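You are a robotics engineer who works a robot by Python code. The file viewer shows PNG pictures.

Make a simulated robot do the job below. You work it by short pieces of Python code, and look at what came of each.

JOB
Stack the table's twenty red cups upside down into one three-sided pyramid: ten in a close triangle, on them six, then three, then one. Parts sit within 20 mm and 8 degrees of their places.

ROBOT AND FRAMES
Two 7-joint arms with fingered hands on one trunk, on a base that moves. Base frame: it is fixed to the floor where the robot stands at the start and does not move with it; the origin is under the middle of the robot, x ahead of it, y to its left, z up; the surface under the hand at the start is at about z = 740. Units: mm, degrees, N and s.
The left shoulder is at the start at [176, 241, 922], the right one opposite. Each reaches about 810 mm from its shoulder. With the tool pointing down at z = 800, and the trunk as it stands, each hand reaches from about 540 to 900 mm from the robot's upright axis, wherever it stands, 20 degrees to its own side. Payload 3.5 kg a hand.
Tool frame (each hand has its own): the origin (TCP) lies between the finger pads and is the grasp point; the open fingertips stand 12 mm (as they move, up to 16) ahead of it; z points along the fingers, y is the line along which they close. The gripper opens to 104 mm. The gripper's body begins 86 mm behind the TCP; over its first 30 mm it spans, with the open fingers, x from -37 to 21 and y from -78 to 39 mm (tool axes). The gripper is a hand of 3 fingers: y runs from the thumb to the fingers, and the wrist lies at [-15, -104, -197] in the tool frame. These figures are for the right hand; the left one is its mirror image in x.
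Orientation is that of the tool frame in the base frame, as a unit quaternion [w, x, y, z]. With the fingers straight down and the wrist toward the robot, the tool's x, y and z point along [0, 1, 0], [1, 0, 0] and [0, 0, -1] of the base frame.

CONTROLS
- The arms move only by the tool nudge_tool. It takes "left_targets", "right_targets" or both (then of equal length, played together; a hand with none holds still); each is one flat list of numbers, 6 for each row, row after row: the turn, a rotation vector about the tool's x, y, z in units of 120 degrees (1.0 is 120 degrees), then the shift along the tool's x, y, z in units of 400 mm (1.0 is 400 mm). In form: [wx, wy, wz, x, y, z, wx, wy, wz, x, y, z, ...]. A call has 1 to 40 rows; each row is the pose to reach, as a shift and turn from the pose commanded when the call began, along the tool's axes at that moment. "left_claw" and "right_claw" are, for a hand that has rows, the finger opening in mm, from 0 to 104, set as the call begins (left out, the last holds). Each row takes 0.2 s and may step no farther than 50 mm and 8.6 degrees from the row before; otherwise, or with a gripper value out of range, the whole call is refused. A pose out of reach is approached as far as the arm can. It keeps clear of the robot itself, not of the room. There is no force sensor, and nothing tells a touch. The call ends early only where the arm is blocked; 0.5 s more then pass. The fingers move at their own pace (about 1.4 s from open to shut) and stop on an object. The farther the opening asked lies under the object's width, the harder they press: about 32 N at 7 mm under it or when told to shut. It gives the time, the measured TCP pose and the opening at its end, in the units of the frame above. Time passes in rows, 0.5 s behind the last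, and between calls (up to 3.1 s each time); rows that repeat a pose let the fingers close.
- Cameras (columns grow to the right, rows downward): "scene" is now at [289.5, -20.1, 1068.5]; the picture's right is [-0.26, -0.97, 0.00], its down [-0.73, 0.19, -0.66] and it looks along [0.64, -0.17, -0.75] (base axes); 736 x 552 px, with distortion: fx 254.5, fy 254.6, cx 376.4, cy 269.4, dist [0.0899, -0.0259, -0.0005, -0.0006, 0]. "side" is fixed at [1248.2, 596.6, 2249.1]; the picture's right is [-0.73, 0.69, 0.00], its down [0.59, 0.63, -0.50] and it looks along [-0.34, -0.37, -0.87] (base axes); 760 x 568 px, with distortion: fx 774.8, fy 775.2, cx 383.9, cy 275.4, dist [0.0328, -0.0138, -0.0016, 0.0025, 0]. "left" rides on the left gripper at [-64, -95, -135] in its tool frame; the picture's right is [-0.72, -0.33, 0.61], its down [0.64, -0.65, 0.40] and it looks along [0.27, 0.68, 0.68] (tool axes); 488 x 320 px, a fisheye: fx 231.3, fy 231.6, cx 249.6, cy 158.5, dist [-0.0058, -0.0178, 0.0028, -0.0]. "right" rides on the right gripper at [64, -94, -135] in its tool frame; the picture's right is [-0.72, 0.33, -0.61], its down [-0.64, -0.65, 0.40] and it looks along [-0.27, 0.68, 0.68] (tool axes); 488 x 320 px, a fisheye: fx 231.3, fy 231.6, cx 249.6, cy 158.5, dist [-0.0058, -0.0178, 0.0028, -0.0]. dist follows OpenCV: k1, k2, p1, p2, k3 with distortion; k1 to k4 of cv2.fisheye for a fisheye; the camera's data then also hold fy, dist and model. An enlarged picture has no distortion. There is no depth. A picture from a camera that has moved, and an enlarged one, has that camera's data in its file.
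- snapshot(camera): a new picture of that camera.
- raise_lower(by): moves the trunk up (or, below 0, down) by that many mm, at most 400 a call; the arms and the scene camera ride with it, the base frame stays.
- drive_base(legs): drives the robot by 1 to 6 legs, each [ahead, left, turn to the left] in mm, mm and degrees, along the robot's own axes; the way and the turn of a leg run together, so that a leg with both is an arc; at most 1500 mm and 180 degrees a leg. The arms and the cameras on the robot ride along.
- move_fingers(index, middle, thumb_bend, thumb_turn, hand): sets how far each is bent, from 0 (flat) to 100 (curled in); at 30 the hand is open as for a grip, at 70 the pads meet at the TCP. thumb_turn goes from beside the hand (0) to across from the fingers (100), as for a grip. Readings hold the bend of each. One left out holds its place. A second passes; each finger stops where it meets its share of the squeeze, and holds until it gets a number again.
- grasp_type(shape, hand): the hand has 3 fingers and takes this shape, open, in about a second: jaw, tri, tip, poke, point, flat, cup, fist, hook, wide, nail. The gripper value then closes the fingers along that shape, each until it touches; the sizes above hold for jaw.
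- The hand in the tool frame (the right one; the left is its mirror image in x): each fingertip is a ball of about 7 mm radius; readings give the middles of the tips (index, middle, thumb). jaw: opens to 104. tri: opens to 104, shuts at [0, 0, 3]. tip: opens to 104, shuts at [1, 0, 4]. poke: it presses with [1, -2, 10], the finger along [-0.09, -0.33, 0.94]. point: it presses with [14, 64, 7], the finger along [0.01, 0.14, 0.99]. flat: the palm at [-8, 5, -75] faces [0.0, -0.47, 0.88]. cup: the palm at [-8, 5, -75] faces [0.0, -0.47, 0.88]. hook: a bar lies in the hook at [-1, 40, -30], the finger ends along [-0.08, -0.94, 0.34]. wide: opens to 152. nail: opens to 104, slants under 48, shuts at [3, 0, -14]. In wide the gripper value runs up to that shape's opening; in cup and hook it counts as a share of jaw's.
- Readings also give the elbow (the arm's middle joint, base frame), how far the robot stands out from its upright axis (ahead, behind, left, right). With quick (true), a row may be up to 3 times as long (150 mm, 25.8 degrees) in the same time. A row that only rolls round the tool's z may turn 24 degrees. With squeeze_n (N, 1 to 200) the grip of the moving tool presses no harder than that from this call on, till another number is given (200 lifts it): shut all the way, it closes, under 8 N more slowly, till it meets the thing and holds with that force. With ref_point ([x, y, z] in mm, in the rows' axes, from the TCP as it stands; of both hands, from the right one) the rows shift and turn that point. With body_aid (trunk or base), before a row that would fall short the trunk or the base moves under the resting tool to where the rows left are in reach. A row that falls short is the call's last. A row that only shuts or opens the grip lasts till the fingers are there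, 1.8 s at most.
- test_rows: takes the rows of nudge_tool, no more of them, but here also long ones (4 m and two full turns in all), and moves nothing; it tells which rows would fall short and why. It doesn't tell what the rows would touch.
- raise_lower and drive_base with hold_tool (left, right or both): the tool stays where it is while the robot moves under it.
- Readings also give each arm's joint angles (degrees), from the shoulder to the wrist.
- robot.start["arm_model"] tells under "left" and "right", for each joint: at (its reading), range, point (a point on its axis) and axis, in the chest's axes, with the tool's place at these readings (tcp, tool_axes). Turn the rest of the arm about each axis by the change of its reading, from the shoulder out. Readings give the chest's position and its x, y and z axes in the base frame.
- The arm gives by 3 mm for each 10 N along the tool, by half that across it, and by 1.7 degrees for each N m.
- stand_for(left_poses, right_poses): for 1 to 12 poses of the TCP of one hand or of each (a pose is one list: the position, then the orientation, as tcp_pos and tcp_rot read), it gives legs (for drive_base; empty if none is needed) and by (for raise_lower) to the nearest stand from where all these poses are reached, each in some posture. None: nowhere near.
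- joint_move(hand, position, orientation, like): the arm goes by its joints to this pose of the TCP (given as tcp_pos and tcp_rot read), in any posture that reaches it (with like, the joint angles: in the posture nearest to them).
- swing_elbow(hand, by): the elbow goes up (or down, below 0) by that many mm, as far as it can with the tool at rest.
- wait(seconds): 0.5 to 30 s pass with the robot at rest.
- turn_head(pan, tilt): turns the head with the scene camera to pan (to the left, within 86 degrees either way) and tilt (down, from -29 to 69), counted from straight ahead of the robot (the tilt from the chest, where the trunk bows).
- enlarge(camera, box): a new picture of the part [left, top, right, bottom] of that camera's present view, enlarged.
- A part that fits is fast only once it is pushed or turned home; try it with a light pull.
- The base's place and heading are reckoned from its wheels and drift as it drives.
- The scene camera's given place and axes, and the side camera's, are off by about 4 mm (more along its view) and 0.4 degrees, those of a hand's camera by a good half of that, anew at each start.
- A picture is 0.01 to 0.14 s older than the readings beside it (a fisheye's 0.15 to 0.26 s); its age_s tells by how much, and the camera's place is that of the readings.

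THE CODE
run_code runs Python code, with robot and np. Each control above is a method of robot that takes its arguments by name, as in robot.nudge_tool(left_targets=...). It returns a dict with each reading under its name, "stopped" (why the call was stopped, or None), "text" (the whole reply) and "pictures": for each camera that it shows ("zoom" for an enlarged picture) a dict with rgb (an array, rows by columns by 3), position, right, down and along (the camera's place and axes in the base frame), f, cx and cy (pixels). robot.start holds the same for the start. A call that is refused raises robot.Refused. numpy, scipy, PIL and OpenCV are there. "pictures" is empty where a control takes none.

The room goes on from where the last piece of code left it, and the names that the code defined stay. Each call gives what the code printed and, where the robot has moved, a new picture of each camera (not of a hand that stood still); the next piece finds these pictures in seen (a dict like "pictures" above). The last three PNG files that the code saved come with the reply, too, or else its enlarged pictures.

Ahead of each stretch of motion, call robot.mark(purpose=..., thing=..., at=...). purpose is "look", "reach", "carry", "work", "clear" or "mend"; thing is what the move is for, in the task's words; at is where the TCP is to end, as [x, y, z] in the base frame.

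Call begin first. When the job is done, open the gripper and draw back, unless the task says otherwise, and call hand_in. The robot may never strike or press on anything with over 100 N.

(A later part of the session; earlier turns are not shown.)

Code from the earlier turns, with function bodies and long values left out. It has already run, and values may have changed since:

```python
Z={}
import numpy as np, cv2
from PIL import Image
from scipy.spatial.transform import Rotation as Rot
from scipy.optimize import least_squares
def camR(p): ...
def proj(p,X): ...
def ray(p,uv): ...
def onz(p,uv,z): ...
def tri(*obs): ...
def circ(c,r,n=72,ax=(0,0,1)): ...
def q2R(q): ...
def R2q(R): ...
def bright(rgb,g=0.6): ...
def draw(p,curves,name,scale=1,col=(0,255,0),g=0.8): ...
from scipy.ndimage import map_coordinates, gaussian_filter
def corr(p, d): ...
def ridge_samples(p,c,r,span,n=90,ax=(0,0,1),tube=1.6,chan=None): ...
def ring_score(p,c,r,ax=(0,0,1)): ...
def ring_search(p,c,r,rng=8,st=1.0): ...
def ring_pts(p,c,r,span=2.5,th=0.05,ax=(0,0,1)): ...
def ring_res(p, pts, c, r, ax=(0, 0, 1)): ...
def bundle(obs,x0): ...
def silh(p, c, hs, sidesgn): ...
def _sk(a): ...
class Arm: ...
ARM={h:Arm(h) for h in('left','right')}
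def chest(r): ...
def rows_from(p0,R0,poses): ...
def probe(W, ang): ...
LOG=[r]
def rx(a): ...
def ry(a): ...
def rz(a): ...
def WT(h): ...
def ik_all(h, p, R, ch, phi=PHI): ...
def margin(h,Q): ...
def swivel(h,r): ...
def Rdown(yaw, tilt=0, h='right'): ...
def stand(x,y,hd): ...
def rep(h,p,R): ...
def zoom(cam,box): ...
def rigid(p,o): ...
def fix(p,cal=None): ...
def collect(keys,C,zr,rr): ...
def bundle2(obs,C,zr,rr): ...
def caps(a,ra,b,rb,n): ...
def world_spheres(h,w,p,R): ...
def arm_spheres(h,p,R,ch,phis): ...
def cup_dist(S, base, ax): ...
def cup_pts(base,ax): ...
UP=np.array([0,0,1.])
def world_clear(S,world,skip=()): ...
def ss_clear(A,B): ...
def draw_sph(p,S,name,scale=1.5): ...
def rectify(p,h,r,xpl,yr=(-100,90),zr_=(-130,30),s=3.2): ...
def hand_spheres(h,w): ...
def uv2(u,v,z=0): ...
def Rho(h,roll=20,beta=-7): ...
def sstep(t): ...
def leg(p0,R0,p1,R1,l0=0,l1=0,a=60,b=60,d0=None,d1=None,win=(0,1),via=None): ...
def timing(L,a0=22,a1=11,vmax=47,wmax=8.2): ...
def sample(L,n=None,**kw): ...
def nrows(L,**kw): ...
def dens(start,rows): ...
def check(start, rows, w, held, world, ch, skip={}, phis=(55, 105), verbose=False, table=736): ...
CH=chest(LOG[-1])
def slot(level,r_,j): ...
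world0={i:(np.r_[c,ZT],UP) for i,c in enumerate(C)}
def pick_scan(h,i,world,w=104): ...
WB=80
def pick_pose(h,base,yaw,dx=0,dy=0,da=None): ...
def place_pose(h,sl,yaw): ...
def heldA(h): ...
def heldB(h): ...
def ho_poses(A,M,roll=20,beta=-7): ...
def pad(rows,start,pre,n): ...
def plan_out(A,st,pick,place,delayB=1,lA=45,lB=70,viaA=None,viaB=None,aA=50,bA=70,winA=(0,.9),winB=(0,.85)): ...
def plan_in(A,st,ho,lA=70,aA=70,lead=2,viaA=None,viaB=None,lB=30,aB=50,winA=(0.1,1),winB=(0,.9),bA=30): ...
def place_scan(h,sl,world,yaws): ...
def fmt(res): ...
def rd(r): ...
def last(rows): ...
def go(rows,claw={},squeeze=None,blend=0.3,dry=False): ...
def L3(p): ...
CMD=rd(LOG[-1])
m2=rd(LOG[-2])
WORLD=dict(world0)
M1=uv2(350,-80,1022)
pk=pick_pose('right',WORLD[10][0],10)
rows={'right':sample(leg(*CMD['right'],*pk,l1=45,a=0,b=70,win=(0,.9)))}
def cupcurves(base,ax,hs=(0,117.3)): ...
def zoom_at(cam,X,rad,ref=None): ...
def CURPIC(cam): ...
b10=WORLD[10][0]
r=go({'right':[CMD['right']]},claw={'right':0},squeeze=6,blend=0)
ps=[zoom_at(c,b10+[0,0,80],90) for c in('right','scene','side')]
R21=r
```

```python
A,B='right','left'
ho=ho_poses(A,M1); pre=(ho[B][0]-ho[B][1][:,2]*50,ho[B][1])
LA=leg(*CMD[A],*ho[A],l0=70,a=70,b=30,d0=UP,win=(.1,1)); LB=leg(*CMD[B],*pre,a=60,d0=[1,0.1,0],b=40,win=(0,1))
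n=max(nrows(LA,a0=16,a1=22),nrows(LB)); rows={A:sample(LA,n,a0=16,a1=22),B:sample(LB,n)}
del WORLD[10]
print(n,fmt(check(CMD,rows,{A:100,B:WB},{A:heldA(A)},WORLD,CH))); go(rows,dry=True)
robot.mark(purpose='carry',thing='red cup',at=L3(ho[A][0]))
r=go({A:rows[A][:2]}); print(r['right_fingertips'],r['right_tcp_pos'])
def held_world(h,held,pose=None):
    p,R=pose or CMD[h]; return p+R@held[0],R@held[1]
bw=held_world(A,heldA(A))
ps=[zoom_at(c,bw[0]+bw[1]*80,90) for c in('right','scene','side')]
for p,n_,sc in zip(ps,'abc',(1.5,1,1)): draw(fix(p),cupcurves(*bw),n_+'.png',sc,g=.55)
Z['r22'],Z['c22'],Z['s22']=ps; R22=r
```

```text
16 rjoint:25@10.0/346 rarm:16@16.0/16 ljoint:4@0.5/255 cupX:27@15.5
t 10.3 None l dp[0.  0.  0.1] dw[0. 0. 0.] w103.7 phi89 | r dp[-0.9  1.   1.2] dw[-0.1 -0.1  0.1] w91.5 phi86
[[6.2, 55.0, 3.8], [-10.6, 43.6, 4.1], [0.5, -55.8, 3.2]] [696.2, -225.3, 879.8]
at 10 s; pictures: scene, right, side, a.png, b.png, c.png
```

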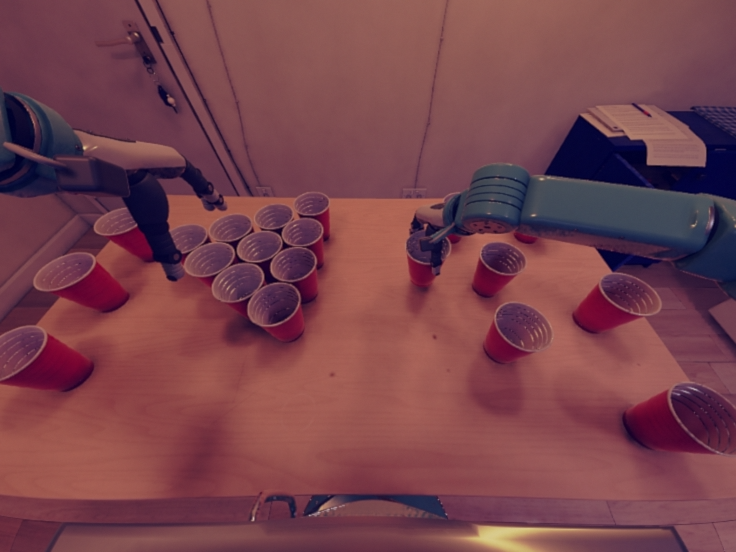

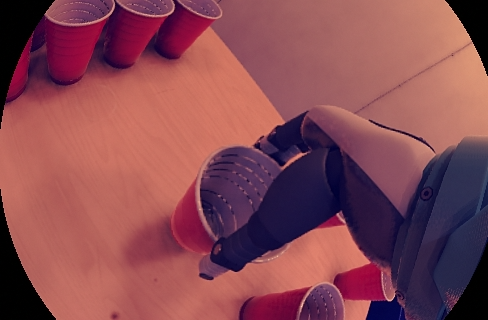

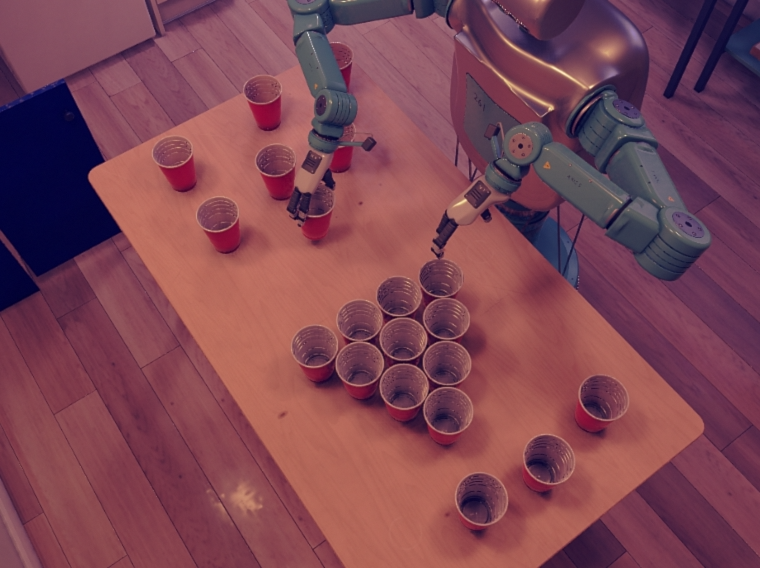

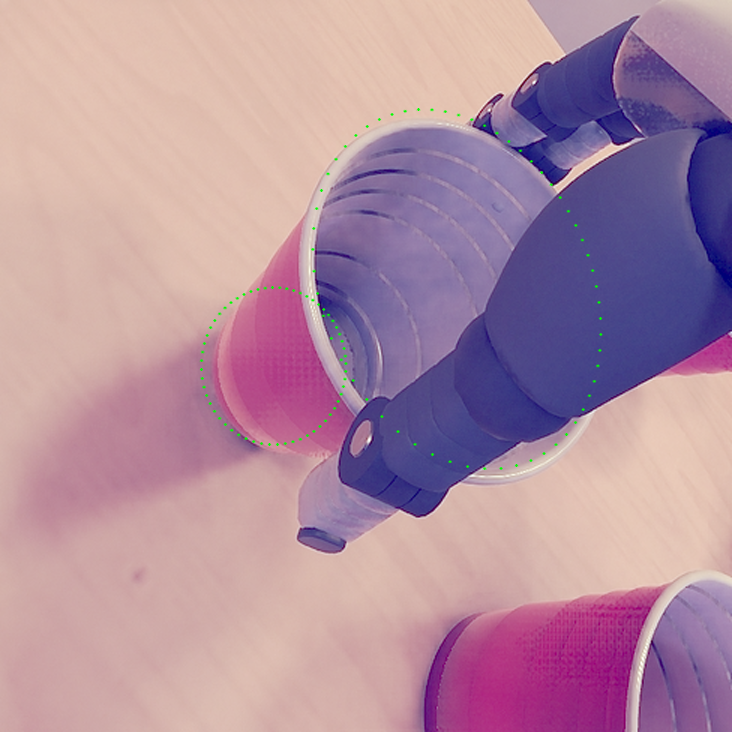

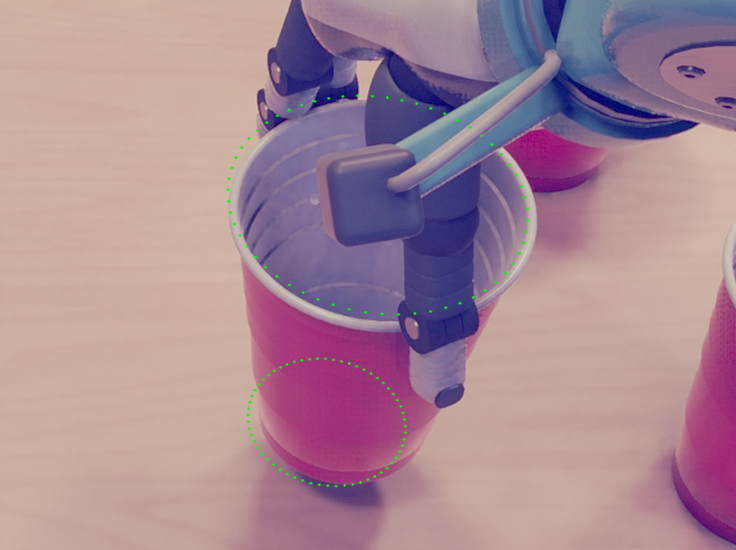

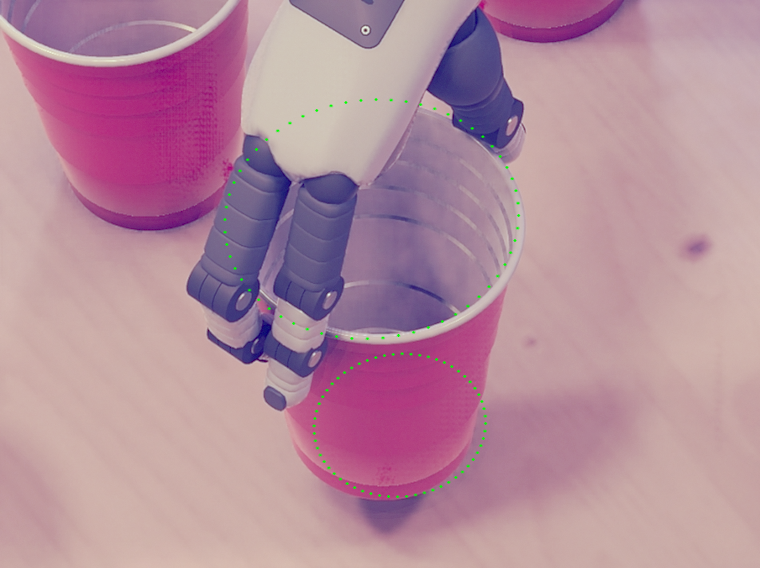

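```python
open('/workdir/fit.py','w').write('''
# cup model, measured from the rim's centre line (s = distance from the rim toward the base)
SHAPE=dict(L=117.5,rr=46.03,s=np.array([5,25,55,85,111,1e9]),r=np.array([44.6,42.6,38.4,34.2,30.2,28.8]))
def frame(ax):
    u=np.cross(ax,[0.31,0.22,0.925]);
    if np.linalg.norm(u)<.2: u=np.cross(ax,[1,0,0])
    u/=np.linalg.norm(u); return u,np.cross(ax,u)
def outline(p,rim,ax,sh=None,ns=36,nb=30):
    # 3D points on the silhouette: two sides and the outer arc of the base, with their tangents
    sh=sh or SHAPE; L=sh['L']; ks=np.minimum(sh['s'],L); u,v=frame(ax); s=np.linspace(7,L-1,ns)
    r=np.interp(s,ks,sh['r']); k=0.14
    c=p['position']-rim; ca=c@ax; cr=c-ca*ax; D=np.linalg.norm(cr); e1=cr/D; e2=np.cross(ax,e1)
    cs=(r+k*(ca+s))/D; out=[]
    if np.all(np.abs(cs)<1):
        for sg in(1,-1):
            n=np.outer(cs,e1)+sg*np.outer(np.sqrt(1-cs**2),e2); P=rim-np.outer(s,ax)+r[:,None]*n
            out.append((P,-ax[None]-k*n,n-k*ax[None]))
        a0=np.arccos(cs[-1])
    else: a0=np.pi if cs.mean()<0 else 0.
    # base edge: the arc facing the camera if the camera is on the rim side of the base plane, else the far arc
    if ca>-L: a=np.linspace(-a0,a0,nb)
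    else: a=np.linspace(a0,2*np.pi-a0,nb)
    if abs(a[-1]-a[0])>.2:
        n=np.outer(np.cos(a),e1)+np.outer(np.sin(a),e2); P=rim-L*ax+sh['r'][-1]*n
        out.append((P,np.cross(ax,n),None))
    return out
def outline2d(p,rim,ax,sh=None):
    UV=[];N=[];PP=[];K=[]; sh=sh or SHAPE; mid=proj(p,rim-ax*(sh['L']-25))[0]
    for j,(P,T,n3) in enumerate(outline(p,rim,ax,sh)):
        uv=proj(p,P); t=proj(p,P+T*.5)-uv; t/=np.linalg.norm(t,axis=1)[:,None]+1e-12; n=np.c_[t[:,1],-t[:,0]]
        ref=(proj(p,P+n3*.5)-uv) if n3 is not None else uv-mid
        n*=np.sign((n*ref).sum(1))[:,None]; UV.append(uv);N.append(n);PP.append(P);K.append(np.full(len(P),j if n3 is not None else 2))
    if not UV: return np.zeros((0,2)),np.zeros((0,2)),np.zeros((0,3)),np.zeros(0)
    return np.vstack(UV),np.vstack(N),np.vstack(PP),np.concatenate(K)
def pxmm(p,X): 
    v=X-p['position']; e=np.cross(v,[.3,.5,.81]); e/=np.linalg.norm(e); return np.linalg.norm(proj(p,X+e)-proj(p,X))
def prep(p):
    if '_red' not in p:
        im=np.stack([gaussian_filter(p['rgb'][:,:,i].astype(float),1.0) for i in range(3)],2)
        p['_red']=np.log((im[:,:,0]+6)/(im[:,:,1]+6)); p['_R']=im[:,:,0]; p['_rb']=np.log((im[:,:,0]+6)/(im[:,:,2]+6))
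        p['_g']=gaussian_filter(np.log(p['rgb'][:,:,1:].astype(float).mean(2)+10),0.6)
    return p
def occluded(p,P,occ):
    if occ is None or not len(P): return np.zeros(len(P),bool)
    d=P-p['position']; L=np.linalg.norm(d,axis=1); d=d/L[:,None]; c=occ[:,:3]-p['position']; keep=np.linalg.norm(c,axis=1)>occ[:,3]+8
    c=c[keep]; t=d@c.T; dist2=(c**2).sum(1)[None]-t**2
    return ((dist2<(occ[keep,3][None]+1)**2)&(t>0)&(t<L[:,None]+3)).any(1)
def edges(p,rim,ax,span_mm,occ=None,sh=None):
    uv,n,P,K=outline2d(p,rim,ax,sh); sc=pxmm(p,rim-ax*60); H,W=p['_red'].shape
    if not len(uv): return uv,np.zeros(0,int)
    o=np.arange(-span_mm*sc,span_mm*sc+.01,.33); Q=uv[:,None]+n[:,None]*o[None,:,None]; w=max(1.5,.45*sc)*n[:,None]
    f=lambda im,Q: map_coordinates(im,[Q[...,1],Q[...,0]],order=1,mode='nearest')
    G=f(p['_red'],Q-w)-f(p['_red'],Q+w); G=np.where((f(p['_red'],Q-2*w)>1.0)&(f(p['_rb'],Q-2*w)>0.35),G,0)
    i=G.argmax(1); ok=(G.max(1)>0.14)&(i>0)&(i<len(o)-1)&(uv[:,0]>4)&(uv[:,0]<W-5)&(uv[:,1]>4)&(uv[:,1]<H-5)&~occluded(p,P,occ)
    # hidden behind the cup's own rim
    d=P-p['position']; t=((rim-p['position'])@ax)/(d@ax+1e-9); X=p['position']+d*t[:,None]
    ok&=~((t>0)&(t<1)&(np.linalg.norm(X-rim,axis=1)<50))
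    return Q[np.arange(len(i)),i][ok],K[ok]
def edge_res(p,pts,K,rim,ax,sh=None):
    uv,n,P,K2=outline2d(p,rim,ax,sh)
    if not len(pts) or not len(uv): return np.zeros(len(pts))
    D=((pts[:,None]-uv[None])**2).sum(2)+1e6*(K[:,None]!=K2[None]); i=D.argmin(1)
    return ((pts-uv[i])*n[i]).sum(1)
def rim_pts(p,rim,ax,span_mm,occ=None,sh=None):
    sh=sh or SHAPE; sc=pxmm(p,rim); P,S,ok=ridge_samples(p,rim,sh['rr'],span_mm*sc,90,ax); C3=circ(rim,sh['rr'],90,ax)
    i=S.argmax(1); ok=ok&(S.max(1)>.05)&(i>0)&(i<S.shape[1]-1)&~occluded(p,C3,occ)
    if (p['position']-rim)@ax<0:
        d=p['position']-C3; d/=np.linalg.norm(d,axis=1)[:,None]; hid=np.zeros(90,bool)
        for t in(5,10,20,35,50,70,90,115):
            X=C3+d*t-rim; s=-(X@ax); rho=np.linalg.norm(X+np.outer(s,ax),axis=1); hid|=(s<sh['L'])&(rho<np.interp(s,np.minimum(sh['s'],sh['L']),sh['r'])+1)
        ok&=~hid
    return P[np.arange(90),i][ok]
def rob(e): return np.sign(e)*np.sqrt(np.log1p(e*e))
def cup_obs(p,rim,ax,span,occ=None):
    return (rim_pts(p,rim,ax,span,occ),)+edges(p,rim,ax,span,occ)
def cup_res(p,ob,rim,ax,sh=None):
    sh=sh or SHAPE; sc=pxmm(p,rim-ax*50)
    return np.r_[ring_res(p,ob[0],rim,sh['rr'],ax) if len(ob[0]) else [],edge_res(p,ob[1],ob[2],rim,ax,sh)]/sc
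def fit_cup(ps,rim,ax,occ=None,spans=(8,5,3,2),fixax=False,fixz=False,show=None):
    ps=[fix(prep(p)) for p in ps]; rim=np.array(rim,float); ax=np.array(ax,float)
    for sp in spans:
        obs=[cup_obs(p,rim,ax,sp,occ) for p in ps]; u,v=frame(ax); scale=max(.5,sp/4)
        def un(x):
            a=ax+(0 if fixax else (x[3]*u+x[4]*v)/100); return rim+x[:3]*[1,1,0 if fixz else 1],a/np.linalg.norm(a)
        f=lambda x: np.concatenate([rob(cup_res(p,o,*un(x))/scale) for p,o in zip(ps,obs)]+[x/30])
        r=least_squares(f,np.zeros(5),diff_step=None,x_scale=1.,max_nfev=15); rim,ax=un(r.x)
    res=[cup_res(p,o,rim,ax) for p,o in zip(ps,obs)]
    info=' '.join(f"{p['cam']}:{len(o[0])}+{len(o[1])}/{np.median(np.abs(e)) if len(e) else 0:.2f}" for p,o,e in zip(ps,obs,res))
    if show:
        ims=[]
        for p,o in zip(ps,obs):
            im=draw(p,[circ(rim,SHAPE['rr'],90,ax)]+[x[0] for x in outline(p,rim,ax)],None,1,g=.55)
            for q in np.vstack([o[0],o[1]]): cv2.circle(im,(int(q[0]*16),int(q[1]*16)),14,(255,255,0),-1,cv2.LINE_AA,4)
            ims.append(cv2.resize(im,None,fx=440/im.shape[0],fy=440/im.shape[0],interpolation=cv2.INTER_AREA))
        Image.fromarray(np.hstack(ims)).save(show)
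    return rim,ax,info
def occ_now(r=None):
    r=r or LOG[-1]; m=rd(r); out=[]
    for h in ARM:
        out.append(world_spheres(h,r[h+'_width'],*m[h])); out.append(caps(m[h][0]+m[h][1]@WT(h),44,r[h+'_elbow'],50,8))
    return np.vstack(out)
def in_tool(h,rim,ax,r=None):
    p,R=rd(r or LOG[-1])[h]; return R.T@(rim-p),R.T@ax
''')
exec(open('/workdir/fit.py').read())
for tag,rr_ in (('21',R21),('22',R22)):
    p_,R_=rd(rr_)['right']; rim0=p_+R_@[-1.2,0,-11]
    for sub in (['r','c','s'],['c','s'],['r']):
        rim,ax,info=fit_cup([Z[k+tag] for k in sub],rim0,UP,occ_now(rr_),show=('f'+tag+'.png') if len(sub)==3 else None)
        t=in_tool('right',rim,ax,rr_); print(tag,sub,rim,ax*57.3,'tool',t[0],t[1]*57.3,info)
```

```text
21 ['r', 'c', 's'] [ 697.36 -228.4   852.21] [ 0.79  0.2  57.29] tool [ -2.15   0.61 -10.41] [ -0.03   0.89 -57.29] right:42+70/0.58 scene:47+46/0.55 side:41+45/0.56
21 ['c', 's'] [ 697.28 -228.27  851.72] [ 0.91  0.29 57.29] tool [-2.01  0.55 -9.92] [  0.03   1.02 -57.29] scene:46+47/0.59 side:40+47/0.48
21 ['r'] [ 696.04 -228.74  854.14] [ 0.32 -0.19 57.3 ] tool [ -2.26  -0.75 -12.34] [ -0.33   0.35 -57.3 ] right:42+69/0.51
22 ['r', 'c', 's'] [ 696.22 -229.    886.24] [-2.08  2.06 57.23] tool [-3.65 -0.62 -6.44] [  2.31  -1.61 -57.23] right:49+58/0.49 scene:53+70/0.63 side:38+65/0.87
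22 ['c', 's'] [ 695.64 -228.67  885.83] [-2.4   2.41 57.2 ] tool [-3.23 -1.14 -6.03] [  2.71  -1.87 -57.21] scene:51+68/0.55 side:38+64/0.65
22 ['r'] [ 695.78 -229.14  887.41] [-2.05  1.91 57.23] tool [-3.71 -1.08 -7.61] [  2.16  -1.6  -57.24] right:49+57/0.44
at 10 s; pictures: f21.png, f22.png
```

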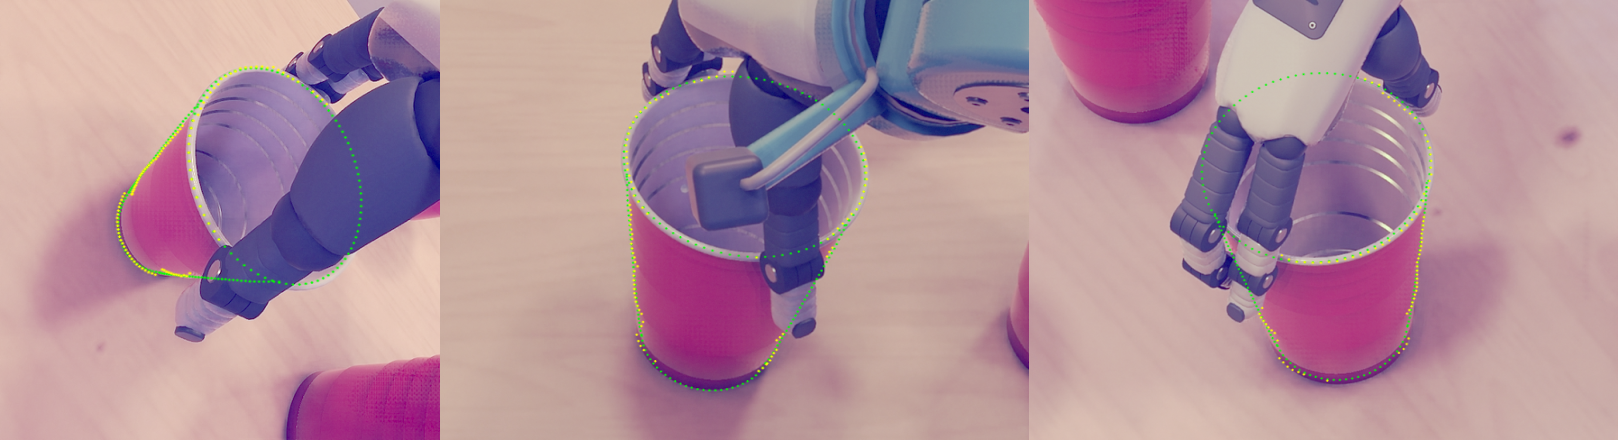

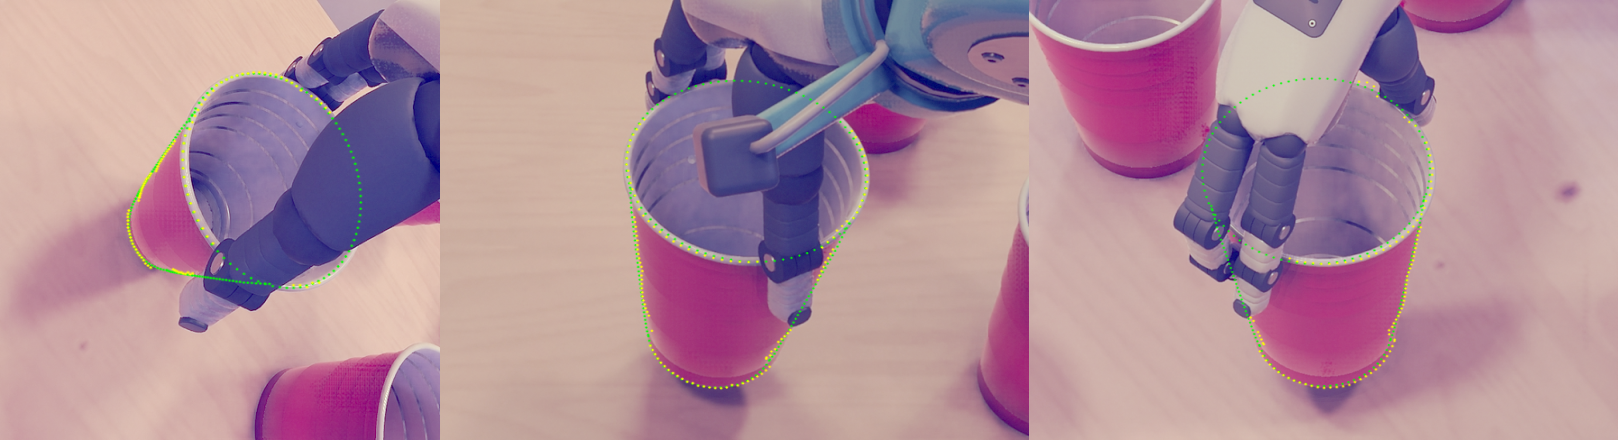

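```python
sn=robot.snapshot(camera='right'); print({k:v for k,v in sn.items() if k not in('pictures',)})
ps=[zoom_at(c,bw[0]+bw[1]*80,90) for c in('right','scene','side')]
rim,ax,info=fit_cup(ps,rim,ax,occ_now(),spans=(5,3,2)); t=in_tool('right',rim,ax); print(t[0],t[1]*57.3,info)
p_,R_=rd(LOG[-1])['right']; tips=np.array(LOG[-1]['right_fingertips'])@R_.T+p_
S=np.c_[tips,[7,7,7]]
draw_sph(fix(zoom_at('right',tips[:2].mean(0),38)),S,'a.png',1.6); draw_sph(fix(zoom_at('side',tips[:2].mean(0)+[0,0,15],50)),S,'b.png',1.2)
```

```text
{'stopped': None, 'text': 'taken', 'taken': ''}
[-3.73 -0.56 -6.27] [  2.35  -1.59 -57.23] right:49+57/0.52 scene:53+71/0.59 side:38+63/0.89
at 10 s; pictures: a.png, b.png
```

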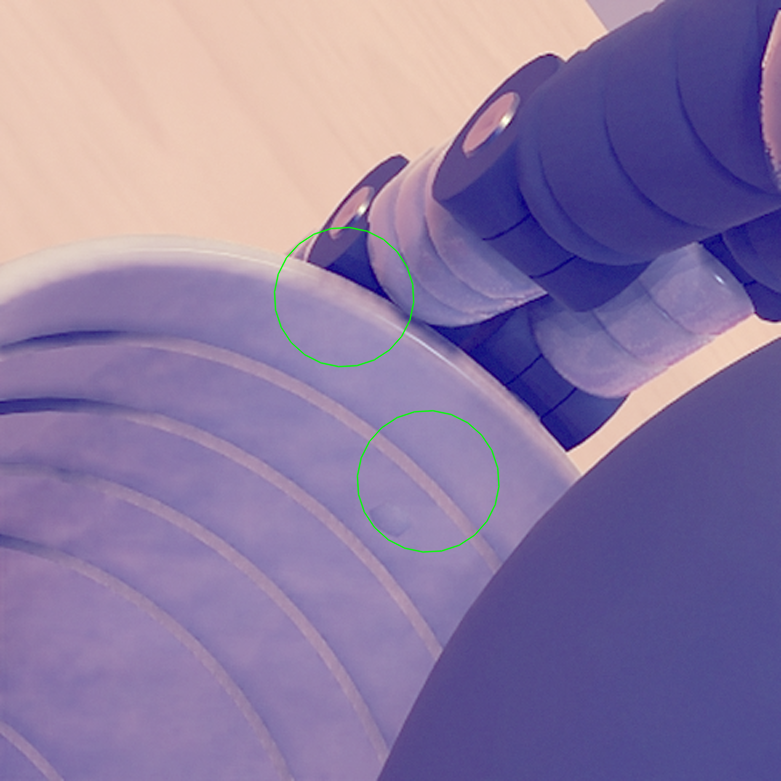

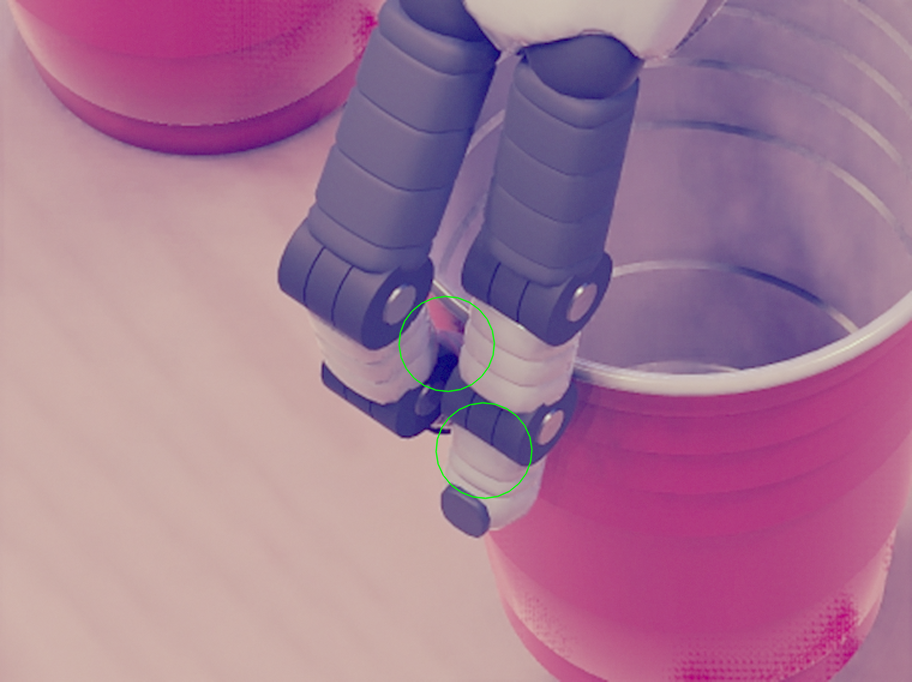

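```python
LA=leg(*CMD[A],*ho[A],l0=33,a=70,b=30,d0=UP,win=(.1,1)); LB=leg(*CMD[B],*pre,a=60,d0=[1,0.1,0],b=40,win=(0,1))
n=max(nrows(LA,a0=16,a1=22),nrows(LB)); rows={A:sample(LA,n,a0=16,a1=22),B:sample(LB,n)}
print(n,fmt(check(CMD,rows,{A:100,B:WB},{A:heldA(A)},WORLD,CH)))
robot.mark(purpose='carry',thing='red cup',at=L3(ho[A][0]))
r=go(rows,claw={B:WB}); print(r['right_fingertips'],r['left_fingertips'],r['left_joint angles'],r['right_joint angles'])
p_,R_=rd(r)[A]; rim=p_+R_@t[0]; ax=R_@t[1]
ps=[zoom_at(c,rim-ax*55,90) for c in('right','scene','side','left')]
rim,ax,info=fit_cup(ps,rim,ax,occ_now(),show='f.png'); t=in_tool(A,rim,ax); print(t[0],t[1]*57.3,info)
Z['r23'],Z['c23'],Z['s23'],Z['l23']=ps; R23=r
```

```text
15 rjoint:25@8.5/345 rarm:16@15.0/16 ljoint:4@0.5/255 cupX:27@14.5
t 13.8 None l dp[0.8 0.3 0.5] dw[-0.2  0.  -0. ] w80.1 phi91 | r dp[-0.5 -1.8 -0.6] dw[-0.1  0.3  0.1] w88.3 phi84
[[6.0, 52.0, 4.4], [-11.0, 42.4, 4.3], [0.1, -55.2, 2.9]] [[-5.8, 47.9, 4.2], [10.8, 46.8, 4.5], [0.7, -47.3, 2.1]] [73.0, 59.5, -86.3, 113.0, 71.3, 25.1, 71.2] [65.4, 54.4, -76.4, 113.4, 74.6, 18.4, 64.1]
[-8.35 -0.72 -6.09] [  2.11  -1.28 -57.25] right:32+60/0.67 scene:23+25/0.71 side:21+61/1.04 left:29+5/0.45
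at 14 s; pictures: scene, right, left, side
```

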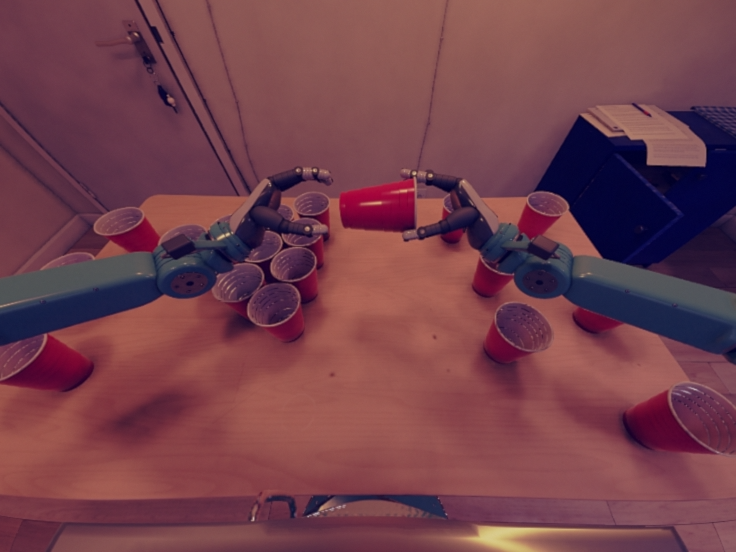

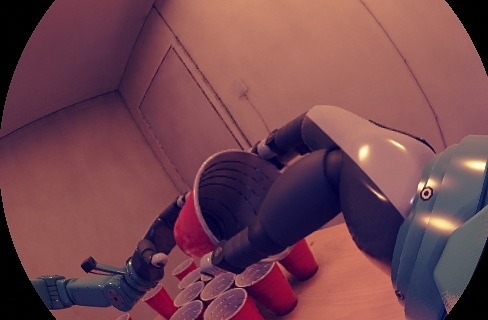

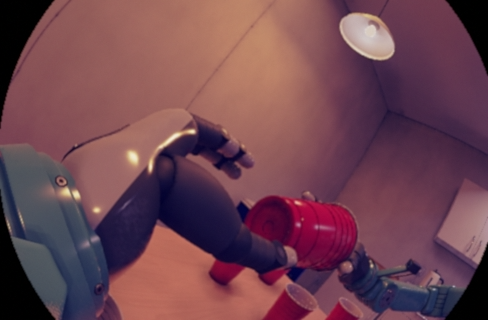

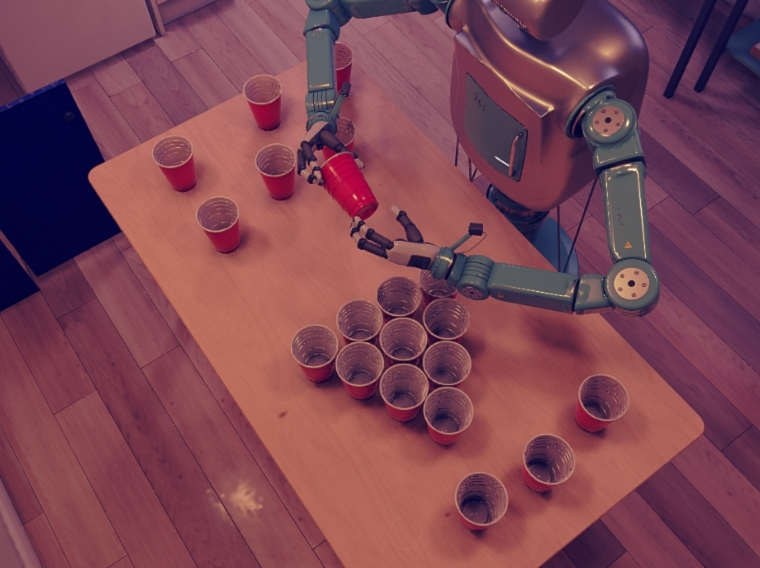

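View /workdir/runs/start0/f.png

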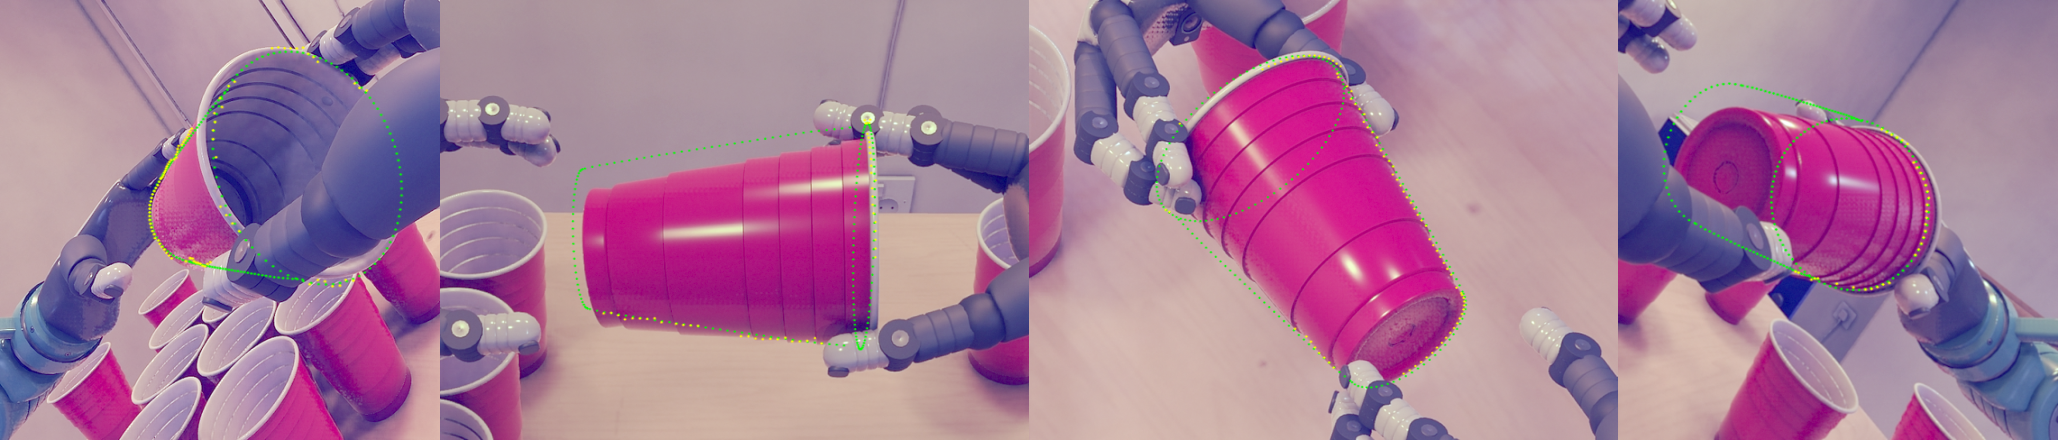

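```python
src=open('/workdir/fit.py').read()
src=src.replace("return (rim_pts(p,rim,ax,span,occ),)+edges(p,rim,ax,span,occ)","return (rim_pts(p,rim,ax,span,occ) if span<7 else np.zeros((0,2)),)+edges(p,rim,ax,span,occ)")
src=src.replace("spans=(8,5,3,2)","spans=(20,14,9,5,3,2)").replace("ims.append(cv2.resize(im,None,fx=440/im.shape[0],fy=440/im.shape[0],interpolation=cv2.INTER_AREA))","H_,W_=im.shape[:2]; m_=min(H_,W_); im=im[(H_-m_)//2:(H_+m_)//2,(W_-m_)//2:(W_+m_)//2]; ims.append(cv2.resize(im,(390,390),interpolation=cv2.INTER_AREA))")
open('/workdir/fit.py','w').write(src); exec(src)
rim,ax,info=fit_cup(ps,rim,ax,occ_now(),show='f.png'); t=in_tool(A,rim,ax); print(t[0],t[1]*57.3,info)
for sub in ([0],[1,2],[3,1],[0,3]):
    r_,a_,info=fit_cup([ps[i] for i in sub],rim,ax,occ_now(),spans=(4,3,2)); t_=in_tool(A,r_,a_); print(sub,t_[0],t_[1]*57.3,info)
```

```text
[-10.21  -4.31 -10.53] [  5.49  -0.54 -57.03] right:27+17/0.97 scene:12+68/0.70 side:19+63/0.63 left:25+37/0.31
[0] [-8.88 -2.42 -6.77] [  2.15  -1.35 -57.24] right:34+30/0.55
[1, 2] [-11.91  -4.57 -10.91] [  4.12  -0.73 -57.15] scene:6+72/0.65 side:21+62/0.61
[3, 1] [-12.07  -3.22 -10.13] [  6.5   -1.72 -56.9 ] left:25+34/0.45 scene:25+77/0.55
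[0, 3] [-9.96 -5.05 -9.36] [  5.44  -0.51 -57.04] right:28+15/0.89 left:25+38/0.36
at 14 s; pictures: f.png
```

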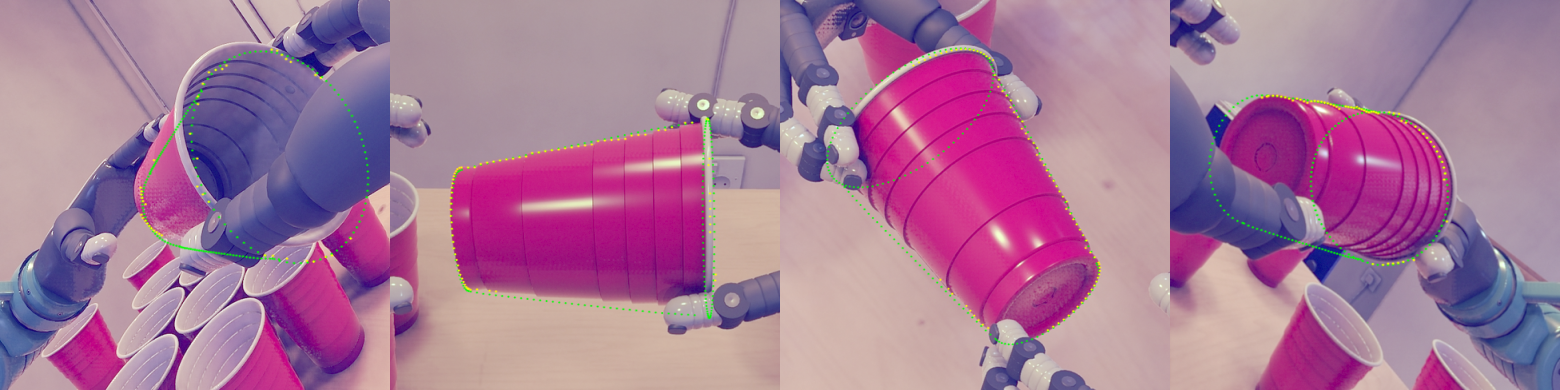

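```python
p_,R_=rd(R23)[A]
for k,n_,sc in (('r23','a',2),('c23','b',1.5),('s23','c',1.5)):
    draw(fix(Z[k]),[circ(p_+R_@[-3.7,-.6,-6.4],46,90,R_@[.04,-.028,-1])],n_+'.png',sc,g=.55)
```

```text
at 14 s; pictures: a.png, b.png, c.png
```

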